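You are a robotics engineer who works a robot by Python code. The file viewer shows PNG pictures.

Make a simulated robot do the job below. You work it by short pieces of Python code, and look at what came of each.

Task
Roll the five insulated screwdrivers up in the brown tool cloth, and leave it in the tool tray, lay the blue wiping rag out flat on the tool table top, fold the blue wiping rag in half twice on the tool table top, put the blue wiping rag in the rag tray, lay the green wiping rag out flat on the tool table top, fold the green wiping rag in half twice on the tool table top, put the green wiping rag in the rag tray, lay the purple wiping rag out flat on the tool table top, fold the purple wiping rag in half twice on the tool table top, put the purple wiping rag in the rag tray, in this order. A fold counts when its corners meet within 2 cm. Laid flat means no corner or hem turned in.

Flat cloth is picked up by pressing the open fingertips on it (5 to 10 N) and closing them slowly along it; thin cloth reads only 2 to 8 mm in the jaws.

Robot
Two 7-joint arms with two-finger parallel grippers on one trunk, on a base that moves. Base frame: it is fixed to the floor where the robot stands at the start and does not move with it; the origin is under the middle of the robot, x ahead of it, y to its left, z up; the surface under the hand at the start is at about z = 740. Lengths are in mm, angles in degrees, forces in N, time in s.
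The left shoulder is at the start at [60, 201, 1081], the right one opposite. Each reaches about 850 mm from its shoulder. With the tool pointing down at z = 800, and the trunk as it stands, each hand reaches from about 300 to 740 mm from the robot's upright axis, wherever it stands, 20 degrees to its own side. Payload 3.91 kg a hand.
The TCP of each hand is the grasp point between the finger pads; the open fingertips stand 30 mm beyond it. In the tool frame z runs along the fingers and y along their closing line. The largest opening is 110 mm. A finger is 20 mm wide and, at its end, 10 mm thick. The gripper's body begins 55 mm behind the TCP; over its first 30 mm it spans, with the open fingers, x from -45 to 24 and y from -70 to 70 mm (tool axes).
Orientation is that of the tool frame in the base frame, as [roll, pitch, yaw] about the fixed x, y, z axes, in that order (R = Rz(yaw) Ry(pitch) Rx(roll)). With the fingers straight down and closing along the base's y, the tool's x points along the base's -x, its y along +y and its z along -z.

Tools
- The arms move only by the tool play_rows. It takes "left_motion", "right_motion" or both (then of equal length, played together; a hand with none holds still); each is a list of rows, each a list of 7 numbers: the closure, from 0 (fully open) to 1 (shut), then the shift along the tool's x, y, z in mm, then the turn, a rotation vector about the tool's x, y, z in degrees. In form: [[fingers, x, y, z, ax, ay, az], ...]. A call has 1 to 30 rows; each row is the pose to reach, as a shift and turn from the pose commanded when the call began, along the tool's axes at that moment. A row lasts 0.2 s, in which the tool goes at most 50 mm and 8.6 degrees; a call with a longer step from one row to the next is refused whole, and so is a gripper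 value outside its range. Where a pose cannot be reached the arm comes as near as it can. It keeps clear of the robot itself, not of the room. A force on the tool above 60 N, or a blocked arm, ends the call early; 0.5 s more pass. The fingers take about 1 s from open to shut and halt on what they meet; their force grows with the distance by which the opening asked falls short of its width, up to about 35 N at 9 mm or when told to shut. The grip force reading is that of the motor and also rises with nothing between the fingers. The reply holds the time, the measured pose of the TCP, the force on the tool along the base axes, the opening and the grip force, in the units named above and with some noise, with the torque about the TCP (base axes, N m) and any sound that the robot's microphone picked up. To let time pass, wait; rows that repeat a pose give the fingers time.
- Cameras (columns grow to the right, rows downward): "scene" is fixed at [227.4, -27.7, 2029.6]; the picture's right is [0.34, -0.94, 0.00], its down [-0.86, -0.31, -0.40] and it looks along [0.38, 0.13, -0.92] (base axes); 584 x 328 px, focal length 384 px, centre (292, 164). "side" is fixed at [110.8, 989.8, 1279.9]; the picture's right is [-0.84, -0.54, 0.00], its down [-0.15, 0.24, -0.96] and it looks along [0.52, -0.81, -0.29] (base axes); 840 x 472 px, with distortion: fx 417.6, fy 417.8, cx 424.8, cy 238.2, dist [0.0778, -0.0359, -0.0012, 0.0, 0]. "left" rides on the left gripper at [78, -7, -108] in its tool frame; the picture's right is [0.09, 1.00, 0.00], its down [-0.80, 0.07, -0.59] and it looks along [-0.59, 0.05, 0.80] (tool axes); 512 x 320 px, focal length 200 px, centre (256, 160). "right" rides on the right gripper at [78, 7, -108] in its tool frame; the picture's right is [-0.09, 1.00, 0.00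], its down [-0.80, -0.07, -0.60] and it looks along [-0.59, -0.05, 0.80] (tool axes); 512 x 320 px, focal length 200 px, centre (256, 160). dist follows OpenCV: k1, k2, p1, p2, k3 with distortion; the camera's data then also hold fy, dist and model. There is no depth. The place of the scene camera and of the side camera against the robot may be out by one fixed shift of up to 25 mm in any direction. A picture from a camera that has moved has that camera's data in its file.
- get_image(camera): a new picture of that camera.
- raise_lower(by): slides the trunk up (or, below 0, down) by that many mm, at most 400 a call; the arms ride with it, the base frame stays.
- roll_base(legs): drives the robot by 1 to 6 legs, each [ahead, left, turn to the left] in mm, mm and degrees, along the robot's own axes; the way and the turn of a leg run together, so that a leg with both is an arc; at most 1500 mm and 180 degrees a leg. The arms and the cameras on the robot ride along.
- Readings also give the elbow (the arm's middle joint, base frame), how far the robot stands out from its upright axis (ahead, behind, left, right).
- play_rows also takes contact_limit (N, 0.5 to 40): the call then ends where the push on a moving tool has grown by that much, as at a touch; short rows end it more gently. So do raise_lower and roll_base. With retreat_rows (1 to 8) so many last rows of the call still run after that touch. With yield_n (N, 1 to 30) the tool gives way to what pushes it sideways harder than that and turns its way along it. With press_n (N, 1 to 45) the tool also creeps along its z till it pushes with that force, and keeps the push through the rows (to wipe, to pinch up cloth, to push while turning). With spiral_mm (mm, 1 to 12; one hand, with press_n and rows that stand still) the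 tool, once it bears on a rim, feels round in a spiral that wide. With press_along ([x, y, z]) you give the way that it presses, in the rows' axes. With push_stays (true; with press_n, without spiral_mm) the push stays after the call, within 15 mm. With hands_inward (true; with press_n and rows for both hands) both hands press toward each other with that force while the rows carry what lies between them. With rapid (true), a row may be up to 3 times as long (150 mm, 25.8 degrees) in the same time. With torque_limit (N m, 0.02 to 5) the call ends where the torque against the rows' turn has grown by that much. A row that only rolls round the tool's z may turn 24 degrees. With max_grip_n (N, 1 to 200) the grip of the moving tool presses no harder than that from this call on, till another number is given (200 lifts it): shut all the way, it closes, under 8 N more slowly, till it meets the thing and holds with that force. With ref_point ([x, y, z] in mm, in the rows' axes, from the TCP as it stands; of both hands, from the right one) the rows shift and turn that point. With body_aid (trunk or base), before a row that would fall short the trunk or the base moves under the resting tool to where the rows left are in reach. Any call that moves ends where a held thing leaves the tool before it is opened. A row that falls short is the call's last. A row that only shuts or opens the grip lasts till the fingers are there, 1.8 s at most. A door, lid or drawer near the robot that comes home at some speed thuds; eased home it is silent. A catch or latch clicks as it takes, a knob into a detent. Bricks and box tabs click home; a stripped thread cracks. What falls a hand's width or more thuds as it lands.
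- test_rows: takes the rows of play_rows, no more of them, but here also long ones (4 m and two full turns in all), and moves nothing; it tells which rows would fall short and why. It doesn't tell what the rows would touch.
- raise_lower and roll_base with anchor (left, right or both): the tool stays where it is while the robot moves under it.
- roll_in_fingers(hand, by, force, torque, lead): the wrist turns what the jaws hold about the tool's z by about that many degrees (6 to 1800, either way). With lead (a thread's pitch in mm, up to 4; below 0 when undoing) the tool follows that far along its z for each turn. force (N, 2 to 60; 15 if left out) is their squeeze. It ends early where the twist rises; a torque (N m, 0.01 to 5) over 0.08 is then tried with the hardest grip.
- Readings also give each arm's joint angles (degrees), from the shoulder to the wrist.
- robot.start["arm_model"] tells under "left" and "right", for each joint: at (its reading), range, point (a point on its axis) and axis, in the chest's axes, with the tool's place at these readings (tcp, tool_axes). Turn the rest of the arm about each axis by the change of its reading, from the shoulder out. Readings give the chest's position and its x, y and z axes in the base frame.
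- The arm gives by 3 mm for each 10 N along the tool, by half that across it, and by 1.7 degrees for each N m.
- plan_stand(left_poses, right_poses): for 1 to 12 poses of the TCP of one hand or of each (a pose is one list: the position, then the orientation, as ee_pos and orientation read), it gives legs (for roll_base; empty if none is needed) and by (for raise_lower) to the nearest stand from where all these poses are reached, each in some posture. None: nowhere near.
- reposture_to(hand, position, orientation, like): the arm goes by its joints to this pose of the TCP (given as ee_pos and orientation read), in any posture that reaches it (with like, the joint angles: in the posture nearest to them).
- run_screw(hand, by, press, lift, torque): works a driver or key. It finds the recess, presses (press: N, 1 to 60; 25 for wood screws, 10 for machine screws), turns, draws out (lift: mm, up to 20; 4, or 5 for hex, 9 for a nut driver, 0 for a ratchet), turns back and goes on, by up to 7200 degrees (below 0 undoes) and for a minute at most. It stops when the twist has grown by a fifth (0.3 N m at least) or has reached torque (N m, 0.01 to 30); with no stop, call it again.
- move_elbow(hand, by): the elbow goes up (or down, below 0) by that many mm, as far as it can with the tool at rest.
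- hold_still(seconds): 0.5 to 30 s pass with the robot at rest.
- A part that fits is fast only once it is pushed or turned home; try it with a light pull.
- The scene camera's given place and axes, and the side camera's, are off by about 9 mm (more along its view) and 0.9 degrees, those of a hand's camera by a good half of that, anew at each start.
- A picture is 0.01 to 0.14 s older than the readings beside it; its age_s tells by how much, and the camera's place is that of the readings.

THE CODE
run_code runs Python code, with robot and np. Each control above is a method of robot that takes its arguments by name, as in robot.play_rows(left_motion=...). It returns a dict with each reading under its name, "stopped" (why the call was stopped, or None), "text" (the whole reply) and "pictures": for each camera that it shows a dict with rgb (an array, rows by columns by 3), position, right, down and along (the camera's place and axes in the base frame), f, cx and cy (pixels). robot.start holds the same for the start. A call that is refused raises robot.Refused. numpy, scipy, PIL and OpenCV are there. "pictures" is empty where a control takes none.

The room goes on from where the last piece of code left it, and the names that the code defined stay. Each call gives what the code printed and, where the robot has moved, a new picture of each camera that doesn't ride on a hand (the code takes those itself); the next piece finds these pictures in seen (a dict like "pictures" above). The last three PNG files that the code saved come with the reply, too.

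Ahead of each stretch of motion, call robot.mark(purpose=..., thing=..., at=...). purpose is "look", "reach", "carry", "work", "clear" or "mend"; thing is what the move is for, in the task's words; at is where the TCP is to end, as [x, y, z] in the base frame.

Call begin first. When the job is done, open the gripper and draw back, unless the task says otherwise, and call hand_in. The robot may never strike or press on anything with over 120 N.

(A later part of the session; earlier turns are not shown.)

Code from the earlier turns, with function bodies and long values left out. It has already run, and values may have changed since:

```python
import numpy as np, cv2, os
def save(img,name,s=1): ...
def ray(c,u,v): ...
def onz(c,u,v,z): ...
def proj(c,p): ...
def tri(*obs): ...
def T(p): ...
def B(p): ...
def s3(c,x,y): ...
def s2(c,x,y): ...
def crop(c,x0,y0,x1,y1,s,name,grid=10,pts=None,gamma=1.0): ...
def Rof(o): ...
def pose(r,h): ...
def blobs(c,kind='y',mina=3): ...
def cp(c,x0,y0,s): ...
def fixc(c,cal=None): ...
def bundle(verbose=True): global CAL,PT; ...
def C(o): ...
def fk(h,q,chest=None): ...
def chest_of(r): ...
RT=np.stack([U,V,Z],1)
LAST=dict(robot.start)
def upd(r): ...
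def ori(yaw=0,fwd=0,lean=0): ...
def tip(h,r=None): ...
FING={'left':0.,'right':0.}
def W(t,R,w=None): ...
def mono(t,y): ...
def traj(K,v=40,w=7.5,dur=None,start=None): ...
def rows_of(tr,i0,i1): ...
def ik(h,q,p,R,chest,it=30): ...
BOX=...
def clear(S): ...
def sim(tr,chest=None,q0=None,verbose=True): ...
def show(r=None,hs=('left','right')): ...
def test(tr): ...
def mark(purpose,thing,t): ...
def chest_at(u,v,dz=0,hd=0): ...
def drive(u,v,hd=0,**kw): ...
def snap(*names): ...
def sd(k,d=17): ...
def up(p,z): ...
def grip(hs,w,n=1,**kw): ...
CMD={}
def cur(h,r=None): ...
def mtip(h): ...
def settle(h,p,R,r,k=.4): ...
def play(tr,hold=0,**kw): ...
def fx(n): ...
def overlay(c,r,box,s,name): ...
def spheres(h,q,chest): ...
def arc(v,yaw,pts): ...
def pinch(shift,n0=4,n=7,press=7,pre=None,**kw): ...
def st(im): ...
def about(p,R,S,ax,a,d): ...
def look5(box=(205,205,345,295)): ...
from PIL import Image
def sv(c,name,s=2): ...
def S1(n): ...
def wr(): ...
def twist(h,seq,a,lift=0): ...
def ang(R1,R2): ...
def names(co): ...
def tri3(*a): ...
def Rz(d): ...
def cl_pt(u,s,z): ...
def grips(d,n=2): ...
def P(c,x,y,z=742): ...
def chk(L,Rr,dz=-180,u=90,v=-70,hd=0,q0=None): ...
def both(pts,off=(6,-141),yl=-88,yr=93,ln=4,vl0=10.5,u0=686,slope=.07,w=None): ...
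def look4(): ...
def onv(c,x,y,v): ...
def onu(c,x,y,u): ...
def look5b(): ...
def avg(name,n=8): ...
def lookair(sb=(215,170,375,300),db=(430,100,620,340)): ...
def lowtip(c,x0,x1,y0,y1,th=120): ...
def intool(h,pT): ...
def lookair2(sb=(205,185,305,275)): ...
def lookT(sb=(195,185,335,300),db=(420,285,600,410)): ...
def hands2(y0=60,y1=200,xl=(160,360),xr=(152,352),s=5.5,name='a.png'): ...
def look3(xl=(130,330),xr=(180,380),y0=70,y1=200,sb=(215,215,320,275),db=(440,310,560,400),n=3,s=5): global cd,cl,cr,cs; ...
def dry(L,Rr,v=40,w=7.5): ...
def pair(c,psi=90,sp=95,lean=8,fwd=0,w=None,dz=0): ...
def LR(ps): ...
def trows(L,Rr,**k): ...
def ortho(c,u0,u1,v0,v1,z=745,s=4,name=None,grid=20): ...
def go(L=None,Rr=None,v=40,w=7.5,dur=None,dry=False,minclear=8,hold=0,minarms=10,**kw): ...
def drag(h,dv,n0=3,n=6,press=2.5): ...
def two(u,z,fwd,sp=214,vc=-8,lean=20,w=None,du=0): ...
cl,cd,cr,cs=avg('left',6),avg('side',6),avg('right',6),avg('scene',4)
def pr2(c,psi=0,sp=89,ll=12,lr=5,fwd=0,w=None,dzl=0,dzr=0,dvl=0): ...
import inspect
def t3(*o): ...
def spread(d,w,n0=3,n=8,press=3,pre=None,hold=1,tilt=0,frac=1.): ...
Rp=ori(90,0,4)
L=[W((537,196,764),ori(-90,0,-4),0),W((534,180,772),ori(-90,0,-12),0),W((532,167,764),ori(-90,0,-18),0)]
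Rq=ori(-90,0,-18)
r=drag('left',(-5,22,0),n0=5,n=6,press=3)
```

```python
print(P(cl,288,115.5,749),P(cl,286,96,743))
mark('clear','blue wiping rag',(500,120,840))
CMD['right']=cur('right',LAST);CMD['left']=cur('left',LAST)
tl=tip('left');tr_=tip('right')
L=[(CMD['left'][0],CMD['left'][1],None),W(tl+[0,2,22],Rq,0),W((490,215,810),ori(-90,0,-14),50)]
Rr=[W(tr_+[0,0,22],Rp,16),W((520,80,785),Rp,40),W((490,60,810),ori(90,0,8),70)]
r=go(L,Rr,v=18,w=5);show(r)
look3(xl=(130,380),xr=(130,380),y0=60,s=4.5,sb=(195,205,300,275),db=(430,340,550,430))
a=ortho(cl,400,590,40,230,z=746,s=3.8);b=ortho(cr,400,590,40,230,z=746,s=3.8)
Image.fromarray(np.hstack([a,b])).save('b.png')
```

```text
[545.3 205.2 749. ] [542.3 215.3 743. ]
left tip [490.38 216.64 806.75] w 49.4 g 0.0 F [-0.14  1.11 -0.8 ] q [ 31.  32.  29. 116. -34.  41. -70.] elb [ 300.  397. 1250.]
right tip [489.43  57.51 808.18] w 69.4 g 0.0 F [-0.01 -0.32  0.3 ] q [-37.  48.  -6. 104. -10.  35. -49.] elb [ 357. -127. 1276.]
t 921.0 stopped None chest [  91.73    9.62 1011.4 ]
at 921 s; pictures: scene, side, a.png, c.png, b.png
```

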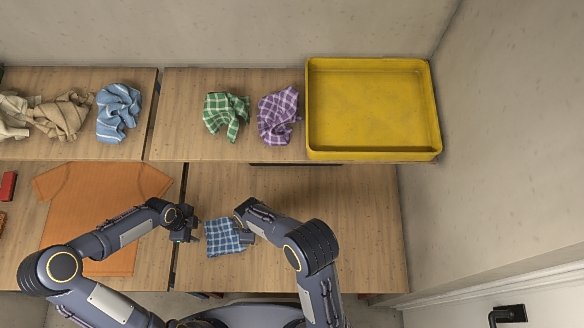

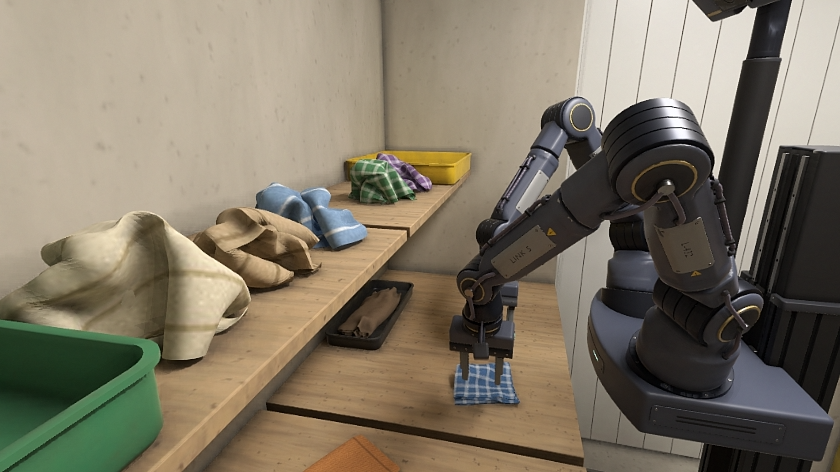

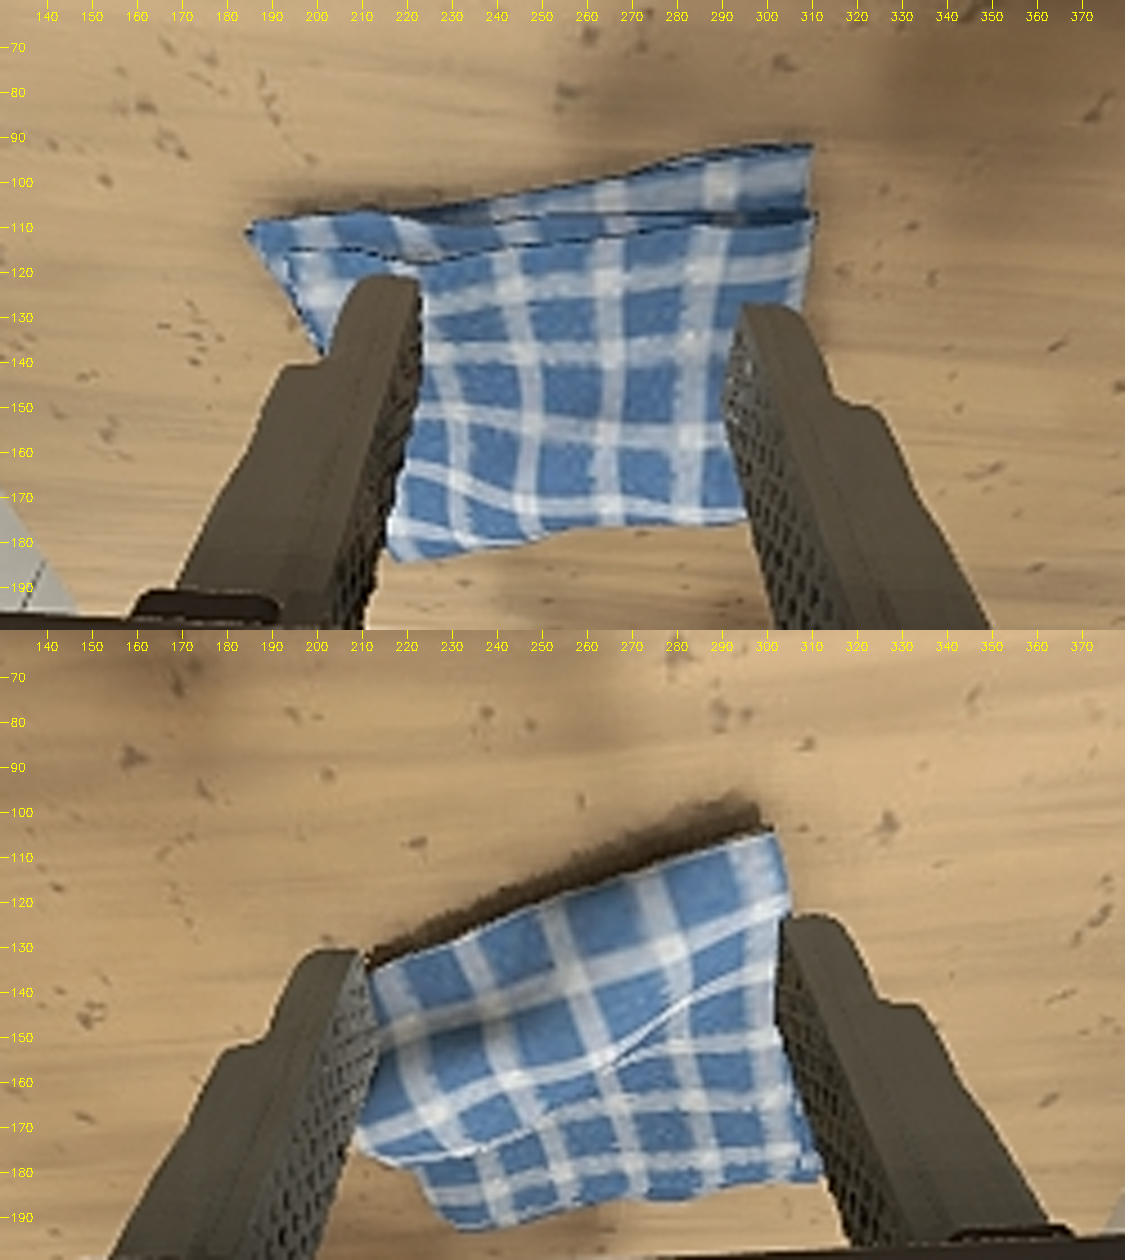

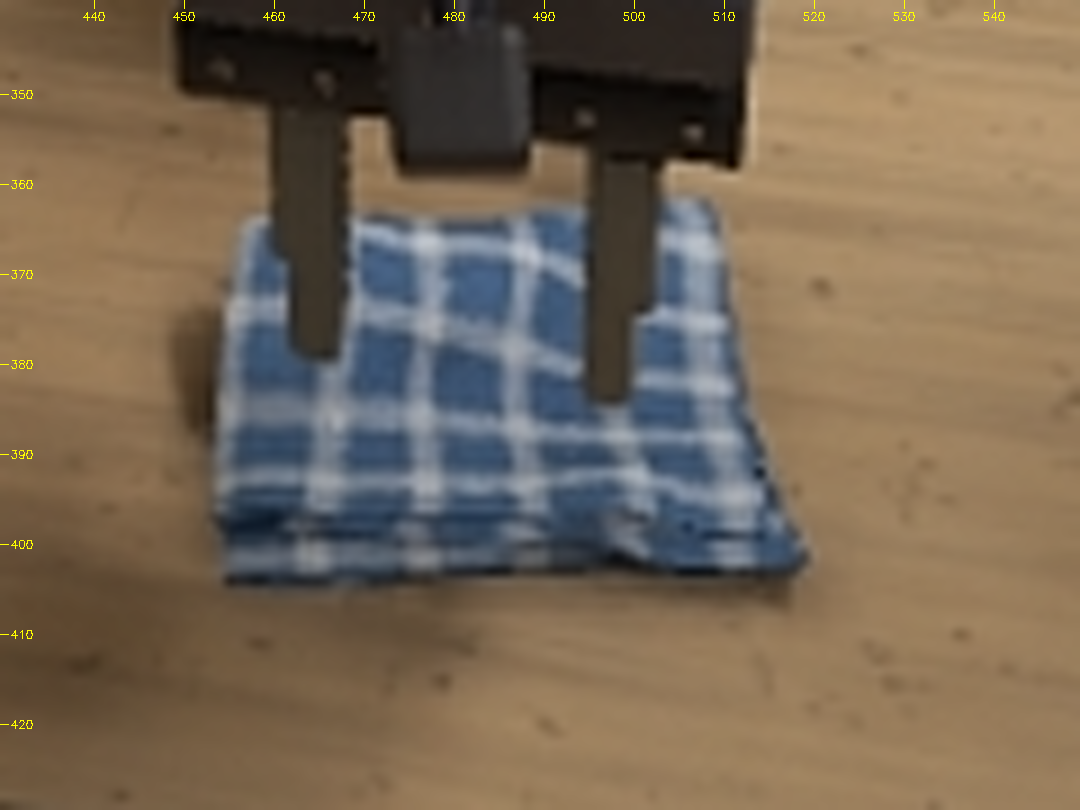

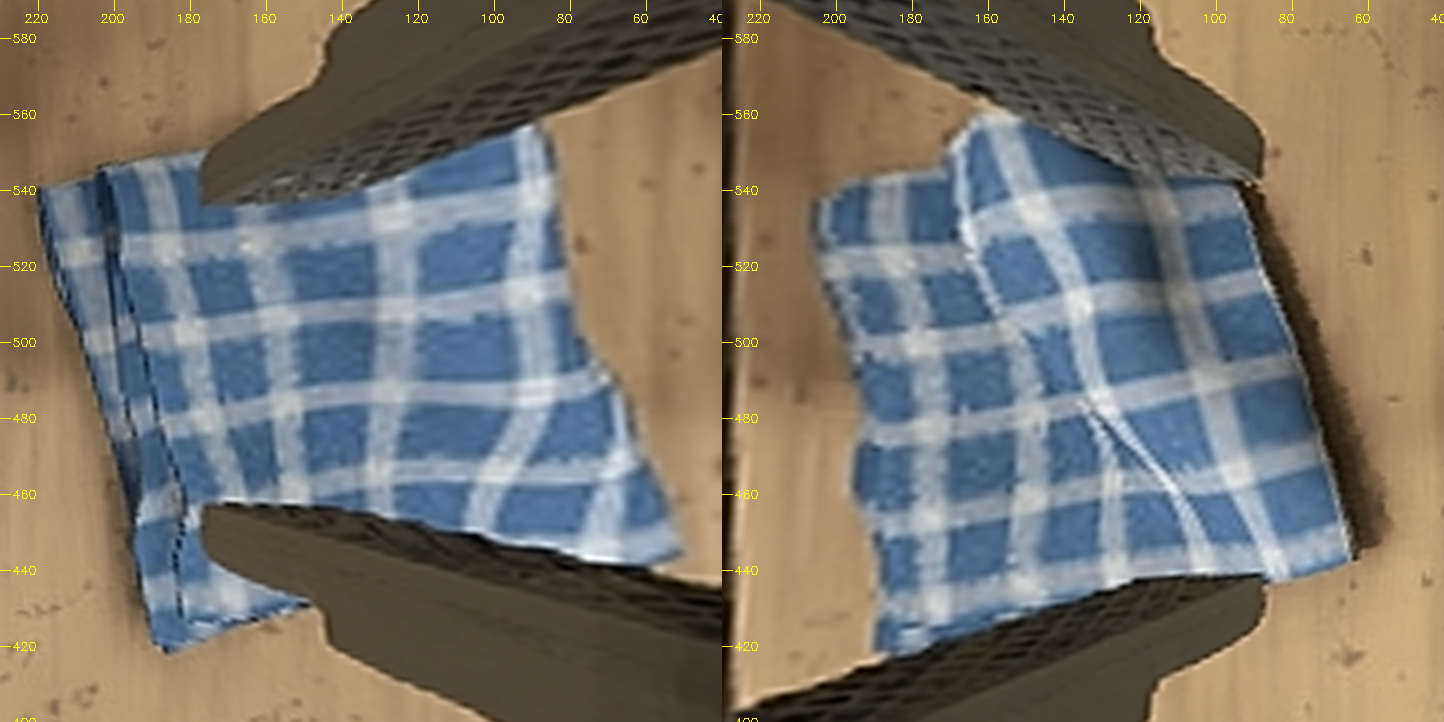

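```python
print(t3((cl,310,92),(cd,454.5,404.5)),t3((cl,311,107.5),(cd,453.5,397)),t3((cl,184.5,110),(cd,519,402)),P(cl,193,115,750))
print(BOX)
for dz in(-70,-20,30,60):
    print('dz',dz)
    chk(None,[W((690,-205,1125),ori(0,25)),W((690,-350,1125),ori(0,25)),W((805,-275,1125),ori(0,35)),W((690,-205,1215),ori(0,30))],dz=dz,u=91,v=10)
```

```text
(array([540.3, 218.8, 743.1]), [1.1, 1.1]) (array([544.1, 206.7, 750.3]), [0.8, 0.8]) (array([418.1, 187.3, 746.8]), [1.3, 1.3]) [428.1 185.5 750. ]
{'shelf': ([609, -480, 1100], [910, 1200, 1116]), 'table': ([312, -470, 712], [910, 1200, 740]), 'wallR': ([305, -900, 0], [1000, -476, 2500]), 'wallB': ([905, -900, 0], [1200, 1500, 2500]), 'ytray': ([607, -467, 1116], [903, -123, 1173]), 'btray': ([745, -286, 740], [897, 66, 768]), 'door': ([-900, -900, 0], [305, -585, 2500])}
dz -70
 r [ 690. -205. 1125.] e0 (26, 'body-ytray') [-33  27 -34  65  -6  68   2]
 r [ 690. -350. 1125.] e0 (26, 'body-ytray') [-15  26 -34  57   2  71 -18]
 r [ 805. -275. 1125.] e0 (0, 'cam-ytray') [-15  41 -31  41   6  64 -10]
 r [ 690. -205. 1215.] e0 (112, 'body-ytray') [-36  27 -37  51  -5  77   1]
dz -20
 r [ 690. -205. 1125.] e0 (26, 'body-ytray') [-34  28 -36  74  -5  59   2]
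 r [ 690. -350. 1125.] e0 (26, 'body-ytray') [-15  26 -35  67   3  62 -19]
 r [ 805. -275. 1125.] e0 (0, 'cam-ytray') [-15  41 -32  52   7  55 -11]
 r [ 690. -205. 1215.] e0 (112, 'body-ytray') [-38  25 -39  63  -5  67   2]
dz 30
 r [ 690. -205. 1125.] e0 (26, 'body-ytray') [-33  30 -37  81  -3  50   0]
 r [ 690. -350. 1125.] e0 (26, 'body-ytray') [-13  27 -35  74   4  54 -20]
 r [ 805. -275. 1125.] e0 (0, 'cam-ytray') [-15  42 -32  59   8  46 -13]
 r [ 690. -205. 1215.] e0 (112, 'body-ytray') [-39  25 -41  73  -5  58   1]
dz 60
 r [ 690. -205. 1125.] e0 (26, 'body-ytray') [-33  31 -38  84  -1  45  -1]
 r [ 690. -350. 1125.] e0 (26, 'body-ytray') [-12  28 -34  77   5  49 -22]
 r [ 805. -275. 1125.] e0 (0, 'cam-ytray') [-14  43 -31  63   9  41 -14]
 r [ 690. -205. 1215.] e0 (112, 'body-ytray') [-39  26 -42  78  -4  52   1]
at 921 s; pictures: none, as the robot has not moved
```

```python
for f in(0,8,15,20):
    print('fwd',f)
    chk(None,[W((692,-205,1125),ori(0,f)),W((692,-360,1125),ori(0,f)),W((692,-205,1215),ori(0,f))],dz=-70,u=91,v=10)
for f in(15,20,25,30):
    print('fwd',f)
    chk(None,[W((820,-290,1125),ori(0,f)),W((820,-290,1125),ori(90,f)),W((810,-290,1215),ori(0,f+10))],dz=-70,u=91,v=10)
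crop(cs,295,45,455,170,7,'a.png')
for px in[(308,60),(428,60),(306,158),(441,160)]: print(px,P(cs,*px,1172))
for px in[(317,72),(417,71),(316,147),(428,148)]: print(px,P(cs,*px,1120))
```

```text
fwd 0
 r [ 692. -205. 1125.] e0 (32, 'body-ytray') [-15  53 -30  15   4 115  -2]
 r [ 692. -360. 1125.] e71 (-32, 'body-ytray') [  7  59 -27   2   5 115 -17]
 r [ 692. -205. 1215.] e164 (-32, 'body-ytray') [ -7  64 -26   2   5 115   0]
fwd 8
 r [ 692. -205. 1125.] e0 (32, 'body-ytray') [-23  42 -32  37   1  97  -2]
 r [ 692. -360. 1125.] e0 (32, 'body-ytray') [ -2  44 -31  22   5 104 -18]
 r [ 692. -205. 1215.] e87 (41, 'body-ytray') [-11  57 -29   2   6 115   0]
fwd 15
 r [ 692. -205. 1125.] e0 (31, 'body-ytray') [-28  35 -33  50  -1  84  -1]
 r [ 692. -360. 1125.] e0 (31, 'body-ytray') [ -8  35 -33  39   4  89 -18]
 r [ 692. -205. 1215.] e0 (121, 'body-ytray') [-20  45 -32  13   3 110  -2]
fwd 20
 r [ 692. -205. 1125.] e0 (29, 'body-ytray') [-31  31 -34  58  -3  76   0]
 r [ 692. -360. 1125.] e0 (29, 'body-ytray') [-11  31 -33  48   3  80 -19]
 r [ 692. -205. 1215.] e0 (119, 'body-ytray') [-26  37 -33  31  -1  97  -1]
fwd 15
 r [ 820. -290. 1125.] e244 (-48, 'fore-ytray') [  5  74 -24   2   7 115  -5]
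 r [ 820. -290. 1125.] e244 (-48, 'fore-ytray') [  5  74 -23   2   6 115 -96]
 r [ 810. -290. 1215.] e256 (-43, 'fore-ytray') [  3  68 -23   2   7 115  -5]
fwd 20
 r [ 820. -290. 1125.] e211 (-48, 'fore-ytray') [  4  71 -25   2   8 115  -5]
 r [ 820. -290. 1125.] e212 (-48, 'fore-ytray') [  4  71 -24   2   7 115 -96]
 r [ 810. -290. 1215.] e225 (-32, 'body-ytray') [  2  64 -24   2   9 115  -5]
fwd 25
 r [ 820. -290. 1125.] e106 (-32, 'body-ytray') [  1  64 -26   2   8 101  -7]
 r [ 820. -290. 1125.] e106 (-32, 'body-ytray') [  1  64 -25   2   8 101 -98]
 r [ 810. -290. 1215.] e107 (18, 'body-ytray') [ -2  57 -26   2   9  98  -7]
fwd 30
 r [ 820. -290. 1125.] e0 (12, 'cam-ytray') [ -6  52 -28  15   7  82 -10]
 r [ 820. -290. 1125.] e0 (-8, 'body-ytray') [ -5  52 -21  15   2  82 -99]
 r [ 810. -290. 1215.] e0 (76, 'cam-ytray') [ -9  46 -28  15   7  79 -10]
(308, 60) [ 891.1 -131.4 1172. ]
(428, 60) [ 894.9 -466.4 1172. ]
(306, 158) [ 591.5 -124.4 1172. ]
(441, 160) [ 589.6 -458.8 1172. ]
(317, 72) [ 889.6 -159.7 1120. ]
(417, 71) [ 896.4 -451.5 1120. ]
(316, 147) [ 647.2 -153.1 1120. ]
(428, 148) [ 647.4 -451.2 1120. ]
at 921 s; pictures: a.png
```

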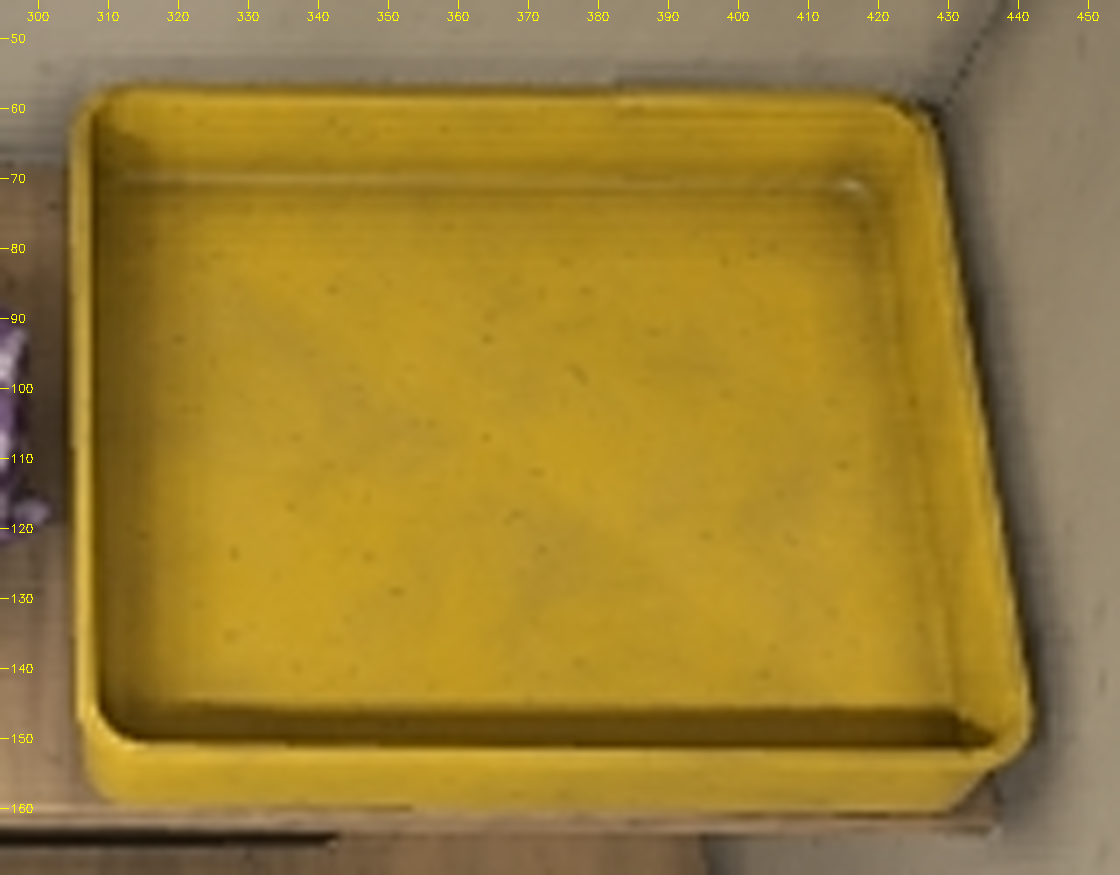

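```python
Rk=Rz(13.5)@ori(0,20)
Rr=[W((492,100,800),Rz(50)@ori(0,10),83),W((494,132,780),Rk,83),W((494,134.5,754),Rk,83)]
L=[W((470,270,850),ori(-75,0,-10),56),W((455,320,900),ori(-55,8,-6),56),W((450,330,920),ori(-50,10,-5),56)]
dry(L,Rr,v=35)
chk([W((734,76,1172),ori(0,22)),W((720,76,1235),ori(0,33)),W((680,76,1300),ori(0,42)),W((570,76,1305),ori(0,42))],None,dz=-70,u=91,v=10);
```

```text
sim left rows 14 clear (86, 'wrist-shelf', 0) ikerr 0.3 q [ 43.   1.  26. 120. -16.  46. -60.] elbow [ 153.  330. 1327.]
 sim right rows 14 clear (85, 'wrist-shelf', 0) ikerr 0.2 q [-71.  68. -32. 103.  18.  15.  24.] elbow [ 254.   43. 1231.]
 arms (89, 'body/body', 7)
 l [ 734.   76. 1172.] e0 (131, 'body-shelf') [-24  51  14  22 -39  96  20]
 l [ 720.   76. 1235.] e0 (175, 'cam-shelf') [-27  41  13  32 -42  88  24]
 l [ 680.   76. 1300.] e0 (228, 'cam-shelf') [-32  31  13  41 -46  84  28]
 l [ 570.   76. 1305.] e0 (250, 'upper-table') [-37  15  14  63 -46  86  39]
at 921 s; pictures: none, as the robot has not moved
```

```python
mark('reach','blue wiping rag',(484,132,782))
r=go(L,Rr,v=35);show(r)
cr=avg('right',3);cd=avg('side',3);crop(cr,130,60,390,230,4.5,'a.png');crop(cd,430,340,550,430,9,'c.png')
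```

```text
left tip [449.33 329.48 918.18] w 56.0 g 0.1 F [-0.47  0.17  0.6 ] q [ 42.   1.  25. 121. -17.  45. -59.] elb [ 152.  330. 1328.]
right tip [494.32 134.72 749.56] w 82.7 g 0.0 F [0.49 0.78 0.5 ] q [-70.  68. -31. 102.  17.  15.  24.] elb [ 257.   42. 1230.]
t 924.3 stopped None chest [  91.38    9.84 1011.4 ]
at 924 s; pictures: scene, side, a.png, c.png
```

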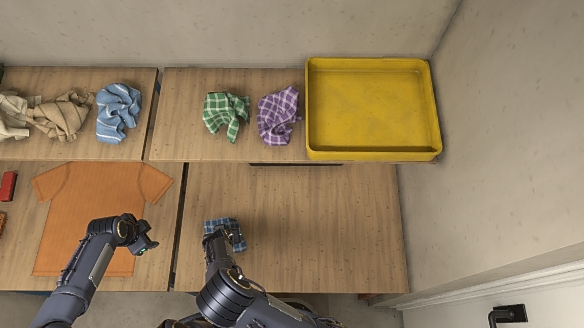

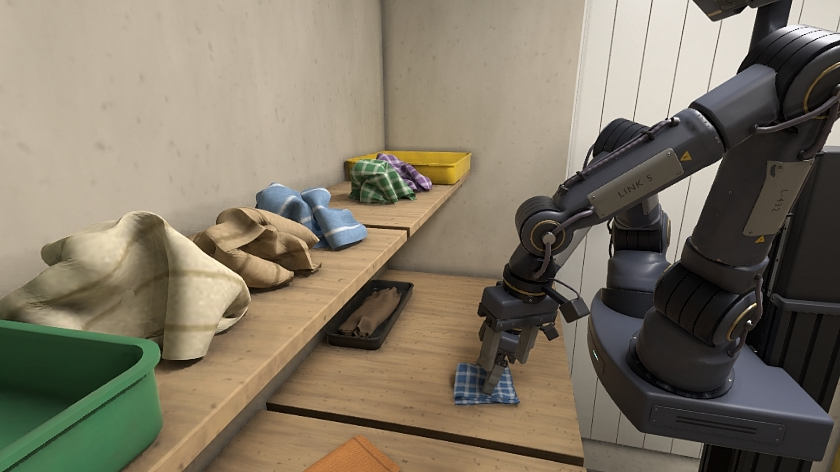

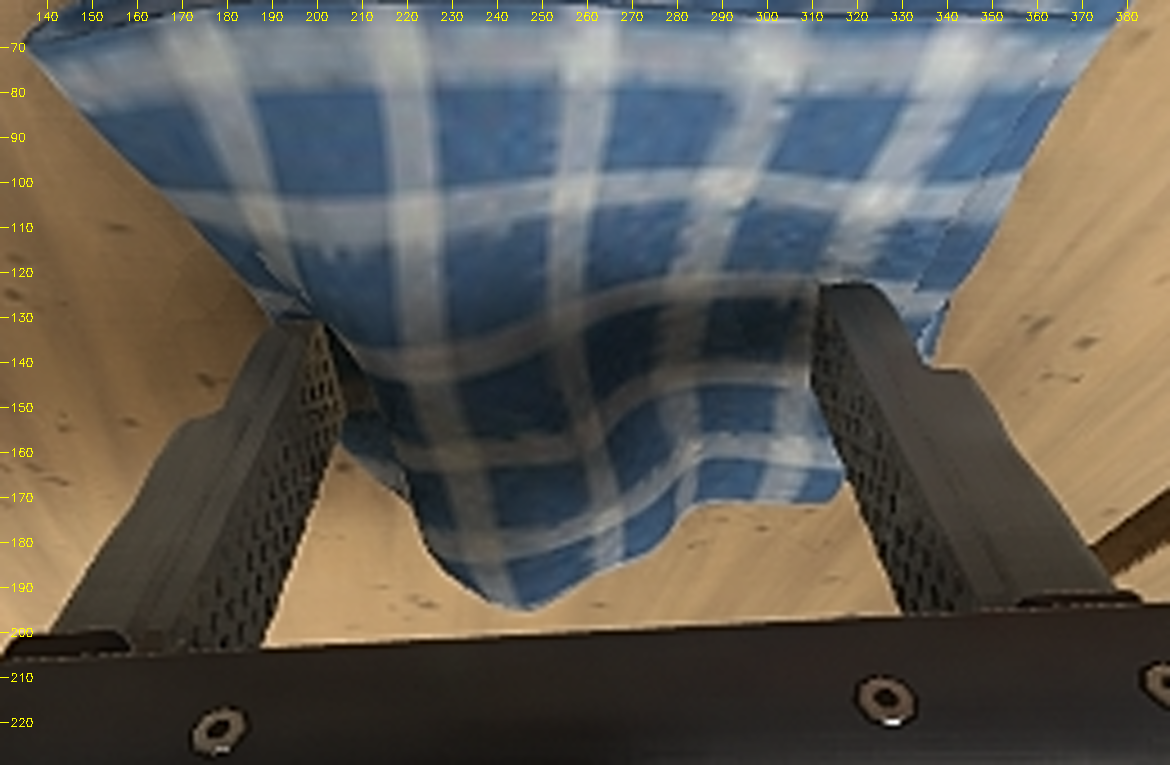

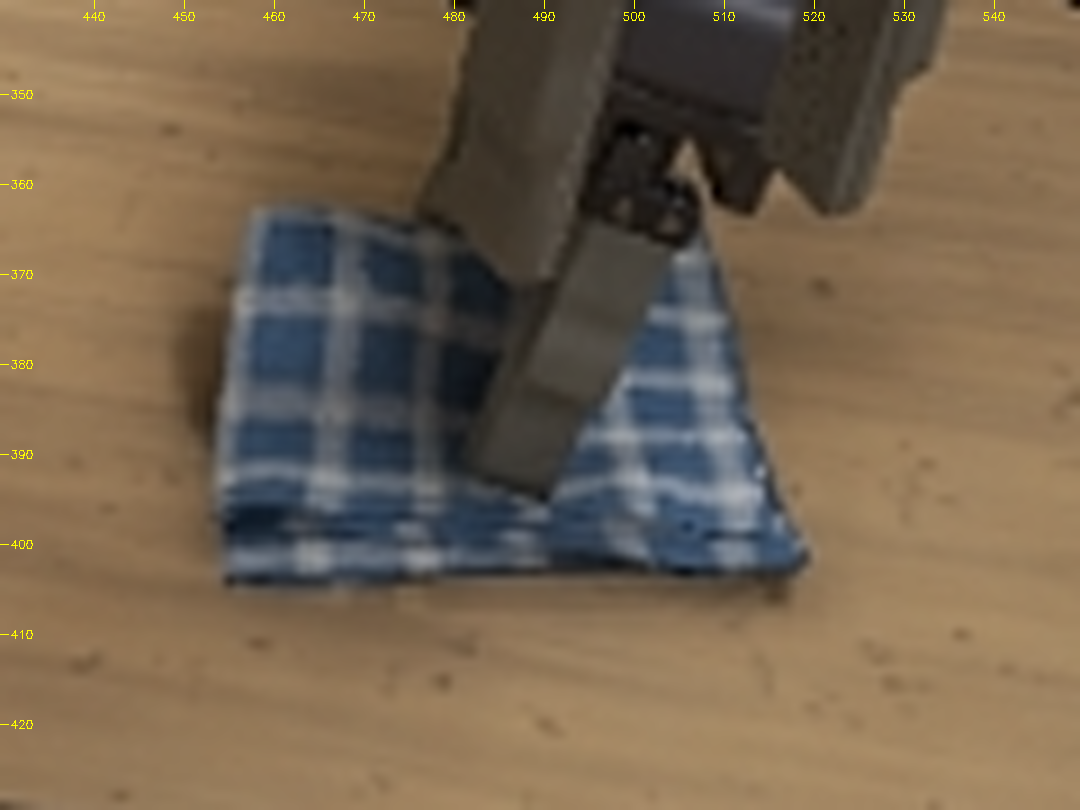

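```python
def squeeze(h,w,n0=4,n=14,press=8,shift=(0,0,0),hold=1,pre=(0,0,0)):
    p,R=cur(h);f0=FING[h];f1=1-w/110;d=R.T@np.array(shift,float);d0=R.T@np.array(pre,float)
    rows=[[f0,*[float(x) for x in d0],0,0,0]]*n0+[[float(f0+(f1-f0)*k/n),*[float(x) for x in d0+d*k/n],0,0,0] for k in range(1,n+1)]
    rows+=[rows[-1]]*hold
    r=upd(robot.play_rows(**{h+'_motion':rows},press_n=press,press_along=[float(x) for x in R.T@[0,0,-1.]]))
    FING[h]=f1;CMD[h]=cur(h,r)
    extra=[l for l in r['text'].split('\n') if not any(l.startswith(s) for s in('left_','right_','time','trunk','robot x','stands','chest','left joints','right joints'))]
    if extra: print(extra)
    return r
CMD['right']=cur('right',LAST)
r=squeeze('right',4,n0=4,n=15,press=8);show(r)
cr=avg('right',3);cd=avg('side',3);crop(cr,130,30,390,230,4.5,'a.png');crop(cd,430,340,550,430,9,'c.png')
```

```text
left tip [449.05 330.08 918.56] w 56.0 g 0.1 F [-0.38  0.13  0.1 ] q [ 42.   1.  24. 120. -16.  46. -59.] elb [ 152.  330. 1328.]
right tip [494.82 136.47 747.16] w 7.5 g 24.2 F [-0.86  1.47  6.7 ] q [-70.  69. -30. 102.  17.  14.  23.] elb [ 258.   43. 1229.]
t 928.8 stopped None chest [  91.16    9.82 1011.4 ]
at 929 s; pictures: scene, side, a.png, c.png
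```

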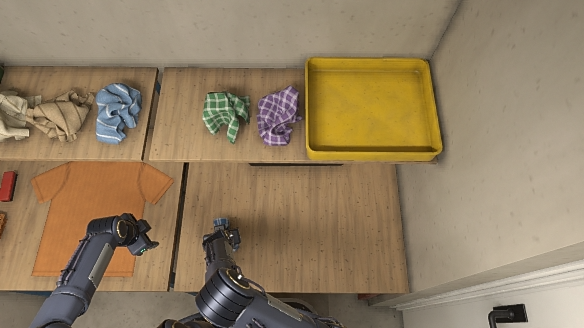

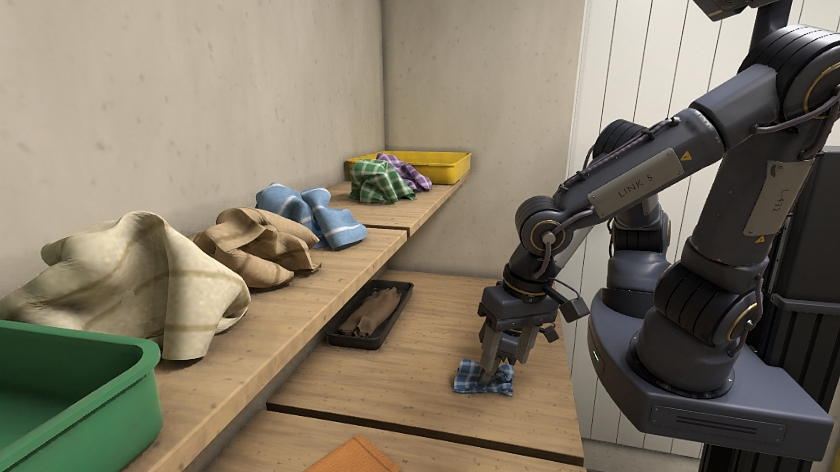

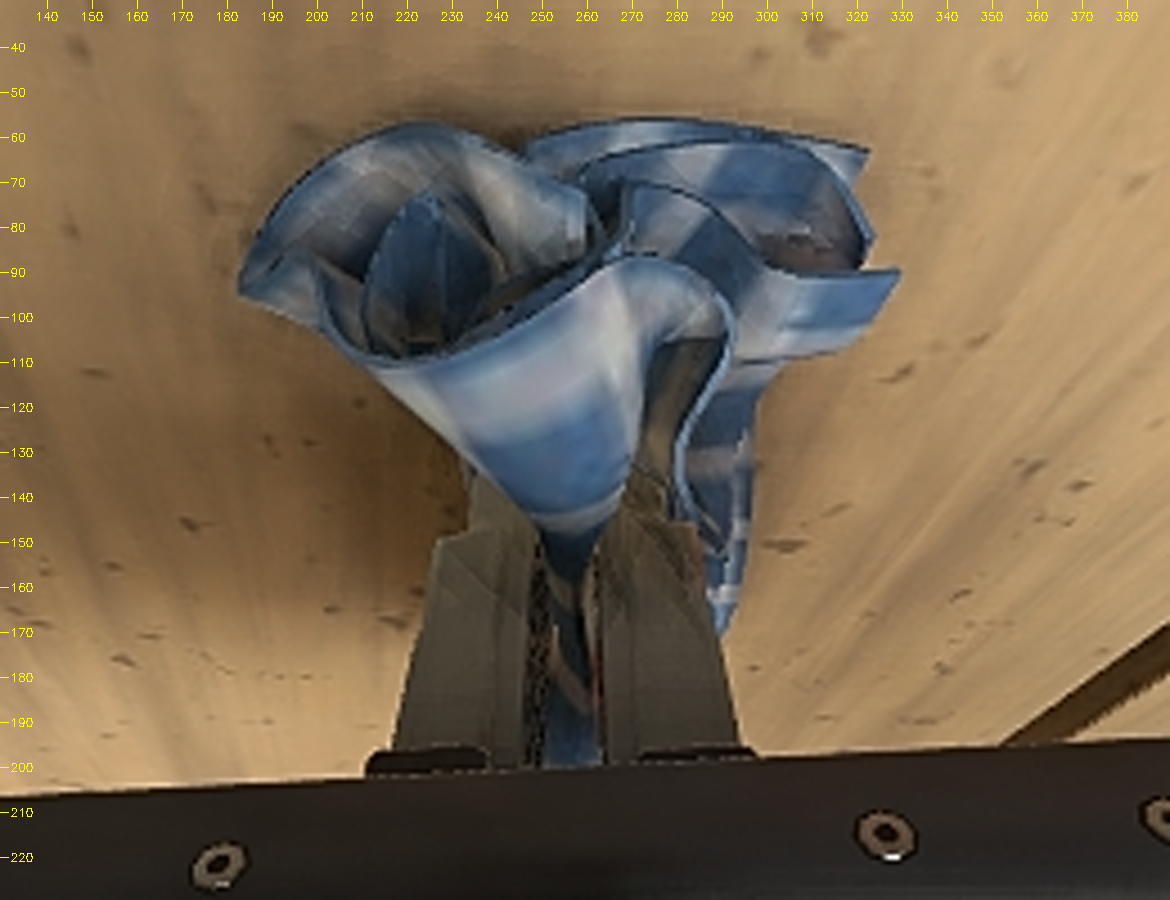

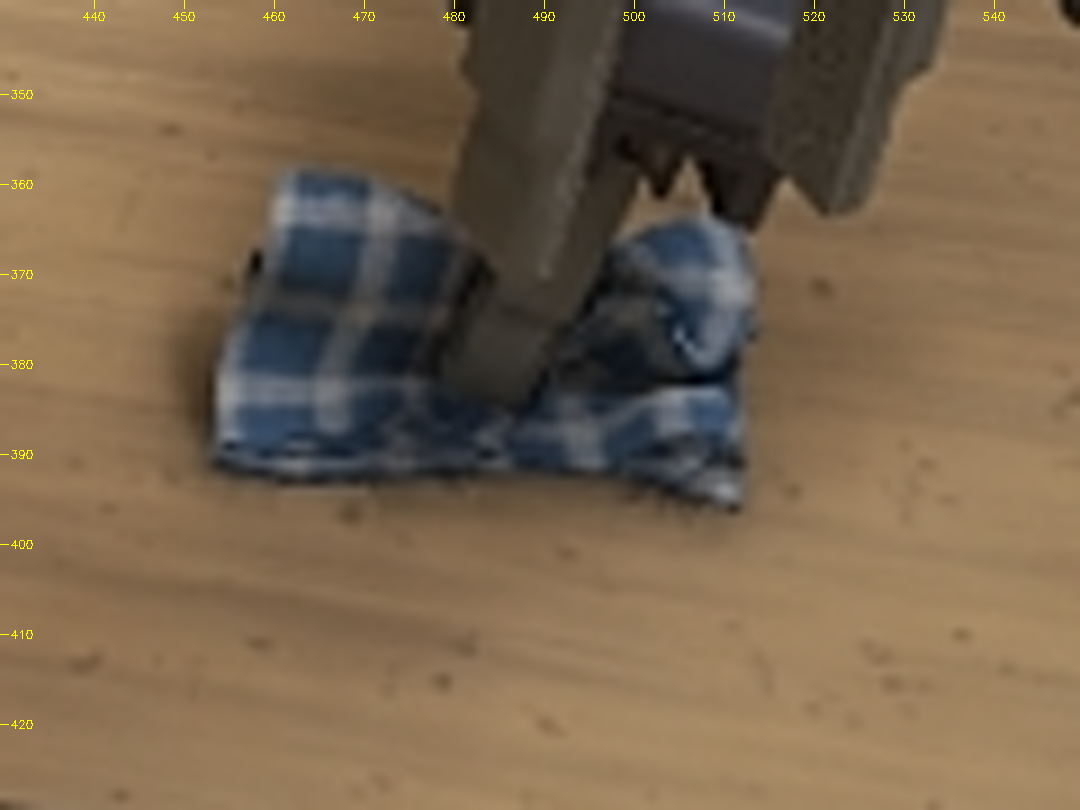

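```python
S2={'scene':avg('scene',6),'side':avg('side',6)}
Rr=[W((492,132,790),Rz(13)@ori(0,20)),W((490,10,930),Rz(8)@ori(0,22)),W((500,-150,1130),ori(0,30)),W((560,-230,1240),ori(0,36)),W((700,-258,1235),ori(0,38)),W((800,-260,1185),ori(0,36)),W((816,-260,1150),ori(0,32))]
l0=(CMD['left'][0],CMD['left'][1],None)
L=[W((450,330,935),ori(-48,11,-5),56),W((455,300,1030),ori(-35,18,-3),56),W((470,230,1180),ori(-18,28,0),56),W((520,170,1270),ori(-8,34,0),56),W((580,120,1290),ori(-3,35,0),56),W((615,95,1285),ori(0,35,0),56),W((625,88,1280),ori(0,35,0),56)]
dry(L,Rr,v=36)
dry(L+[L[-1]],Rr+[W((816,-260,1126),ori(0,31))],v=36)
```

```text
sim left rows 27 clear (111, 'body-shelf', 3) ikerr 0.1 q [110. -35. 110.  51.   9.  82.   9.] elbow [ 215.  135. 1333.]
 sim right rows 27 clear (-44, 'upper-wallR', 27) ikerr 308.6 q [-129.  -50.  -90.   51.  -90.   95.   22.] elbow [ 315. -454. 1146.]
 arms (109, 'body/wrist', 2)
 sim left rows 28 clear (111, 'body-shelf', 3) ikerr 0.2 q [110. -35. 110.  51.   9.  82.   9.] elbow [ 215.  135. 1333.]
 sim right rows 28 clear (-47, 'upper-wallR', 28) ikerr 306.0 q [-129.  -52.  -90.   53.  -91.   94.   23.] elbow [ 320. -457. 1135.]
 arms (109, 'body/wrist', 2)
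at 929 s; pictures: none, as the robot has not moved
```

```python
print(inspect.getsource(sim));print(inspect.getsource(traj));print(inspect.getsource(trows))
def qpath(L,Rr,v=36,step=2,dz=-70,u=91,vv=10,q0=None):
    K={}
    if L: K['left']=L
    if Rr: K['right']=Rr
    tr=traj(K,v,7.5,None);ch=chest_at(u-3,vv,dz,0)
    for h in K:
        q=np.array((q0 or {}).get(h,LAST[h+'_joint angles']),float)
        for i,w in enumerate(tr[h]):
            for it in range(2): q,e=ik(h,q,B(w[0]),RT@w[1],ch)
            if i%step==0 or i==len(tr[h])-1: print(h[0],i,(w[0]+30*w[1][:,2]).round(),f'e{e:.0f}',q.round().astype(int),clear(spheres(h,q,ch)))
qpath(None,Rr)
```

```text
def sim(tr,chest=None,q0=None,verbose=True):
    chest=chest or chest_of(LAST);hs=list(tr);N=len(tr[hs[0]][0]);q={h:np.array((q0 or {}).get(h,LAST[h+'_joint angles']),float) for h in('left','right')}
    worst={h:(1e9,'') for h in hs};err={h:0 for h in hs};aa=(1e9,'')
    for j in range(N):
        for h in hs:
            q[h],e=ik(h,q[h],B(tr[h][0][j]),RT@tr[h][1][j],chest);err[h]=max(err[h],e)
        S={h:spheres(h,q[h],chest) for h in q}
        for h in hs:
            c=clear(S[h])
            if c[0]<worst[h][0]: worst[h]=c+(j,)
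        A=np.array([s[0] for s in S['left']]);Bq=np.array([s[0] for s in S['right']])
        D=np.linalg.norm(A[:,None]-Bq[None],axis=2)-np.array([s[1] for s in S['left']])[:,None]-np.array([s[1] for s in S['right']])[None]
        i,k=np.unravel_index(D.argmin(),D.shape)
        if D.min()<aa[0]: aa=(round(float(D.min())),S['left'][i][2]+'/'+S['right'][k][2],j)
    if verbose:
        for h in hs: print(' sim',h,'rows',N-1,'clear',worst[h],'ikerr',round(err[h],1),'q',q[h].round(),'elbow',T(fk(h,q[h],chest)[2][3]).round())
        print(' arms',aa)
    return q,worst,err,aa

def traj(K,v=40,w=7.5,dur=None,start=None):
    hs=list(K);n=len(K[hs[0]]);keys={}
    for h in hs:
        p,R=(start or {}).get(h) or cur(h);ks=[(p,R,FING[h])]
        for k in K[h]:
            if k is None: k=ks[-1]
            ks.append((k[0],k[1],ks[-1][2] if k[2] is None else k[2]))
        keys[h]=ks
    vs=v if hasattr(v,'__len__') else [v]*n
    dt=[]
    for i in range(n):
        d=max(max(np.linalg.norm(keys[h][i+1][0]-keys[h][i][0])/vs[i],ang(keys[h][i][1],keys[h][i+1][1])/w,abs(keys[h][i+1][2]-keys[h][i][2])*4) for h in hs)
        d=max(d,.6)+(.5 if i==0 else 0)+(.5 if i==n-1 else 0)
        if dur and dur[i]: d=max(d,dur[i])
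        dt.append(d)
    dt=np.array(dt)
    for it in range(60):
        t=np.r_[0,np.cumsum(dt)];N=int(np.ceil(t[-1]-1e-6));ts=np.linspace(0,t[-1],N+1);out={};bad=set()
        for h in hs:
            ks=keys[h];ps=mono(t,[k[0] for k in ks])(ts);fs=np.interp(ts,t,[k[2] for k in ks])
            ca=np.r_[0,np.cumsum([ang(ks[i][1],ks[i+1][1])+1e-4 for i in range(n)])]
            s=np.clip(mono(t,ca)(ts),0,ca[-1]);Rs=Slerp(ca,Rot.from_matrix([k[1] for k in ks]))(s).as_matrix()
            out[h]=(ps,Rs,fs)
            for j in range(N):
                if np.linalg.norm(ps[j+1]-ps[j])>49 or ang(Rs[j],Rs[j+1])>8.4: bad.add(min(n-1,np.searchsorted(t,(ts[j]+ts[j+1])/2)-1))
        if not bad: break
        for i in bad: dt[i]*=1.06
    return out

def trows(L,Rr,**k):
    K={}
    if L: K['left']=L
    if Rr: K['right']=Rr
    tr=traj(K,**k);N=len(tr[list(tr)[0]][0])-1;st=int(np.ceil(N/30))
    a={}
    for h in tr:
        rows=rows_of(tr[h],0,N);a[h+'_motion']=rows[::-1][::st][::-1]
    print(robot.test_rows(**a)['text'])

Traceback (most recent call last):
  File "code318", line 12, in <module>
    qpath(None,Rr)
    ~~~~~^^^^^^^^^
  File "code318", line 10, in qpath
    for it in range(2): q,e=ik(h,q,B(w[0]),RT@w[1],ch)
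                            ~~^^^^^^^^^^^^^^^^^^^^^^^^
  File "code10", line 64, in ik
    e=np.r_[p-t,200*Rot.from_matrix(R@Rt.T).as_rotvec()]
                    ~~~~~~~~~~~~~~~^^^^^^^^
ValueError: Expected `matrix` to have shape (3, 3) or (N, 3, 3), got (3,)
at 929 s; pictures: none, as the robot has not moved
```

```python
def qpath(L,Rr,v=36,step=2,dz=-70,u=91,vv=10,q0=None,start=None):
    K={}
    if L: K['left']=L
    if Rr: K['right']=Rr
    tr=traj(K,v,7.5,None,start=start);ch=chest_at(u-3,vv,dz,0);out={}
    for h in K:
        q=np.array((q0 or {}).get(h,LAST[h+'_joint angles']),float);ps,Rs,_=tr[h]
        for i in range(len(ps)):
            q,e=ik(h,q,B(ps[i]),RT@Rs[i],ch)
            if i%step==0 or i==len(ps)-1: print(h[0],i,(ps[i]+30*Rs[i][:,2]).round(),f'e{e:.0f}',q.round().astype(int),clear(spheres(h,q,ch)))
        out[h]=q
    return out
qpath(None,Rr)
trows(None,Rr,v=36)
print([j['range'] for j in robot.start['arm_model']['right']['joints']] if 'joints' in robot.start['arm_model']['right'] else robot.start['arm_model']['right'])
```

```text
r 0 [495. 136. 747.] e0 [-70  69 -30 102  17  14  23] (83, 'body-table')
r 2 [492. 130. 797.] e0 [-74  62 -35 104  16  21  24] (134, 'body-table')
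r 4 [490.  93. 850.] e0 [-77  53 -40 109  13  25  23] (155, 'wrist-shelf')
r 6 [490.  35. 904.] e0 [-81  42 -49 115   8  29  22] (136, 'body-shelf')
r 8 [491. -14. 959.] e0 [-88  32 -61 117   2  36  22] (118, 'body-shelf')
r 10 [ 493.  -60. 1015.] e0 [-100   22  -75  115   -8   44   25] (117, 'body-ytray')
r 12 [ 496. -105. 1072.] e0 [-119   14  -94  111  -18   53   28] (120, 'body-ytray')
r 14 [ 500. -148. 1127.] e0 [-129   19 -114  105   -9   59   15] (132, 'body-ytray')
r 16 [ 518. -192. 1193.] e0 [-128   18 -120   93   -8   66    6] (153, 'body-ytray')
r 18 [ 555. -227. 1239.] e0 [-121   10 -111   80  -15   71    6] (164, 'body-ytray')
r 20 [ 614. -247. 1239.] e39 [-129  -20  -92   71  -56   84   25] (59, 'upper-wallR')
r 22 [ 692. -258. 1236.] e166 [-129  -33  -90   62  -73   91   25] (-1, 'upper-wallR')
r 24 [ 763. -260. 1213.] e258 [-129  -41  -90   55  -83   93   23] (-32, 'body-wallR')
r 26 [ 808. -260. 1170.] e302 [-129  -48  -90   52  -89   93   23] (-43, 'upper-wallR')
r 27 [ 816. -260. 1150.] e312 [-129  -50  -90   52  -90   95   22] (-46, 'upper-wallR')
every row is in reach
{'at': [-33.26, 23.0, 10.41, 89.96, -18.64, 82.05, 48.34], 'range': [[-129.0, 129.0], [-84.0, 118.0], [-147.0, 147.0], [2.0, 152.0], [-164.0, 164.0], [-115.0, 115.0], [-172.0, 172.0]], 'point': [[59.3, -146.6, -152.2], [59.2, -201.8, -1.0], [92.3, -213.4, 94.1], [169.4, -240.6, 316.2], [235.2, -166.7, 302.4], [374.8, -9.7, 273.2], [374.8, -9.6, 203.2]], 'axis': [[0.0007, 0.3433, -0.9393], [-0.5487, 0.7853, 0.2866], [0.3261, -0.1147, 0.9384], [-0.6787, 0.6625, 0.3168], [0.6583, 0.7401, -0.1375], [-0.7472, 0.6646, 0.0002], [0.0004, 0.0007, -1.0]], 'slides': [False, False, False, False, False, False, False], 'tcp': [374.9, -9.5, 68.2], 'tool_axes': [[-1.0, -0.0001, -0.0004], [-0.0001, 1.0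, 0.0007], [0.0004, 0.0007, -1.0]]}
at 929 s; pictures: scene, side
```

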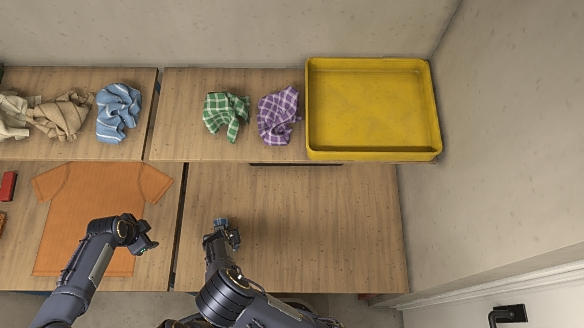

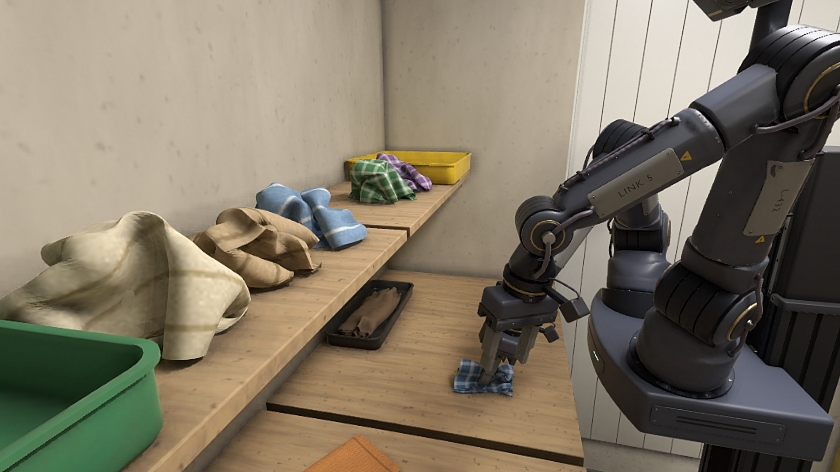

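```python
Rr=[W((492,132,790),Rz(13)@ori(0,20)),W((505,90,930),Rz(9)@ori(0,12)),W((515,30,1100),Rz(4)@ori(0,9)),W((530,-50,1200),ori(0,14)),W((620,-170,1232),ori(0,24)),W((730,-240,1215),ori(0,33)),W((800,-260,1180),ori(0,35)),W((816,-260,1150),ori(0,32))]
qpath(None,Rr,step=2)
```

```text
r 0 [495. 136. 747.] e0 [-70  69 -30 102  17  14  23] (83, 'body-table')
r 2 [492. 131. 798.] e0 [-74  62 -35 103  16  21  24] (135, 'body-table')
r 4 [498. 112. 865.] e0 [-74  54 -39 101  13  36  23] (126, 'wrist-shelf')
r 6 [505.  88. 935.] e0 [-74  46 -43  95  11  51  23] (89, 'body-shelf')
r 8 [ 509.   67. 1004.] e0 [-76  40 -47  89   8  63  24] (72, 'body-shelf')
r 10 [ 513.   43. 1071.] e0 [-76  36 -49  81   5  75  24] (89, 'body-shelf')
r 12 [ 519.   10. 1135.] e0 [-75  32 -52  73   3  85  23] (115, 'body-ytray')
r 14 [ 527.  -37. 1192.] e0 [-74  28 -55  66  -1  92  21] (133, 'body-ytray')
r 16 [ 552.  -92. 1217.] e0 [-71  24 -57  64  -4  91  15] (141, 'body-ytray')
r 18 [ 602. -152. 1231.] e0 [-60  25 -57  58  -2  88   5] (137, 'body-ytray')
r 20 [ 657. -199. 1230.] e0 [-48  27 -55  52   4  82  -3] (128, 'body-ytray')
r 22 [ 721. -236. 1217.] e0 [-34  33 -51  44  11  77  -9] (103, 'cam-ytray')
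r 24 [ 787. -258. 1190.] e0 [-20  44 -47  29  18  78 -11] (66, 'cam-ytray')
r 26 [ 816. -260. 1150.] e0 [-13  51 -45  19  21  81 -10] (32, 'cam-ytray')
at 929 s; pictures: none, as the robot has not moved
```

```python
mark('carry','blue wiping rag',(800,-260,1152))
r=go(None,Rr,v=[22,36,38,38,38,36,26,16]);show(r)
cr=avg('right',3);cs=avg('scene',3);cd=avg('side',3);crop(cr,60,0,450,230,3,'a.png',grid=20);crop(cs,295,45,455,170,7,'b.png')
```

```text
left tip [449.52 329.6  918.46] w 56.0 g 0.2 F [-0.18  0.7  -0.6 ] q [ 42.   1.  24. 120. -16.  46. -59.] elb [ 152.  330. 1328.]
right tip [ 816.2  -262.53 1147.75] w 7.1 g 22.4 F [-0.34 -0.94 -0.7 ] q [-13.  50. -42.  20.  18.  80.  -9.] elb [ 407. -212. 1235.]
t 934.9 stopped None chest [  91.72    9.3  1011.4 ]
at 935 s; pictures: scene, side, a.png, b.png
```

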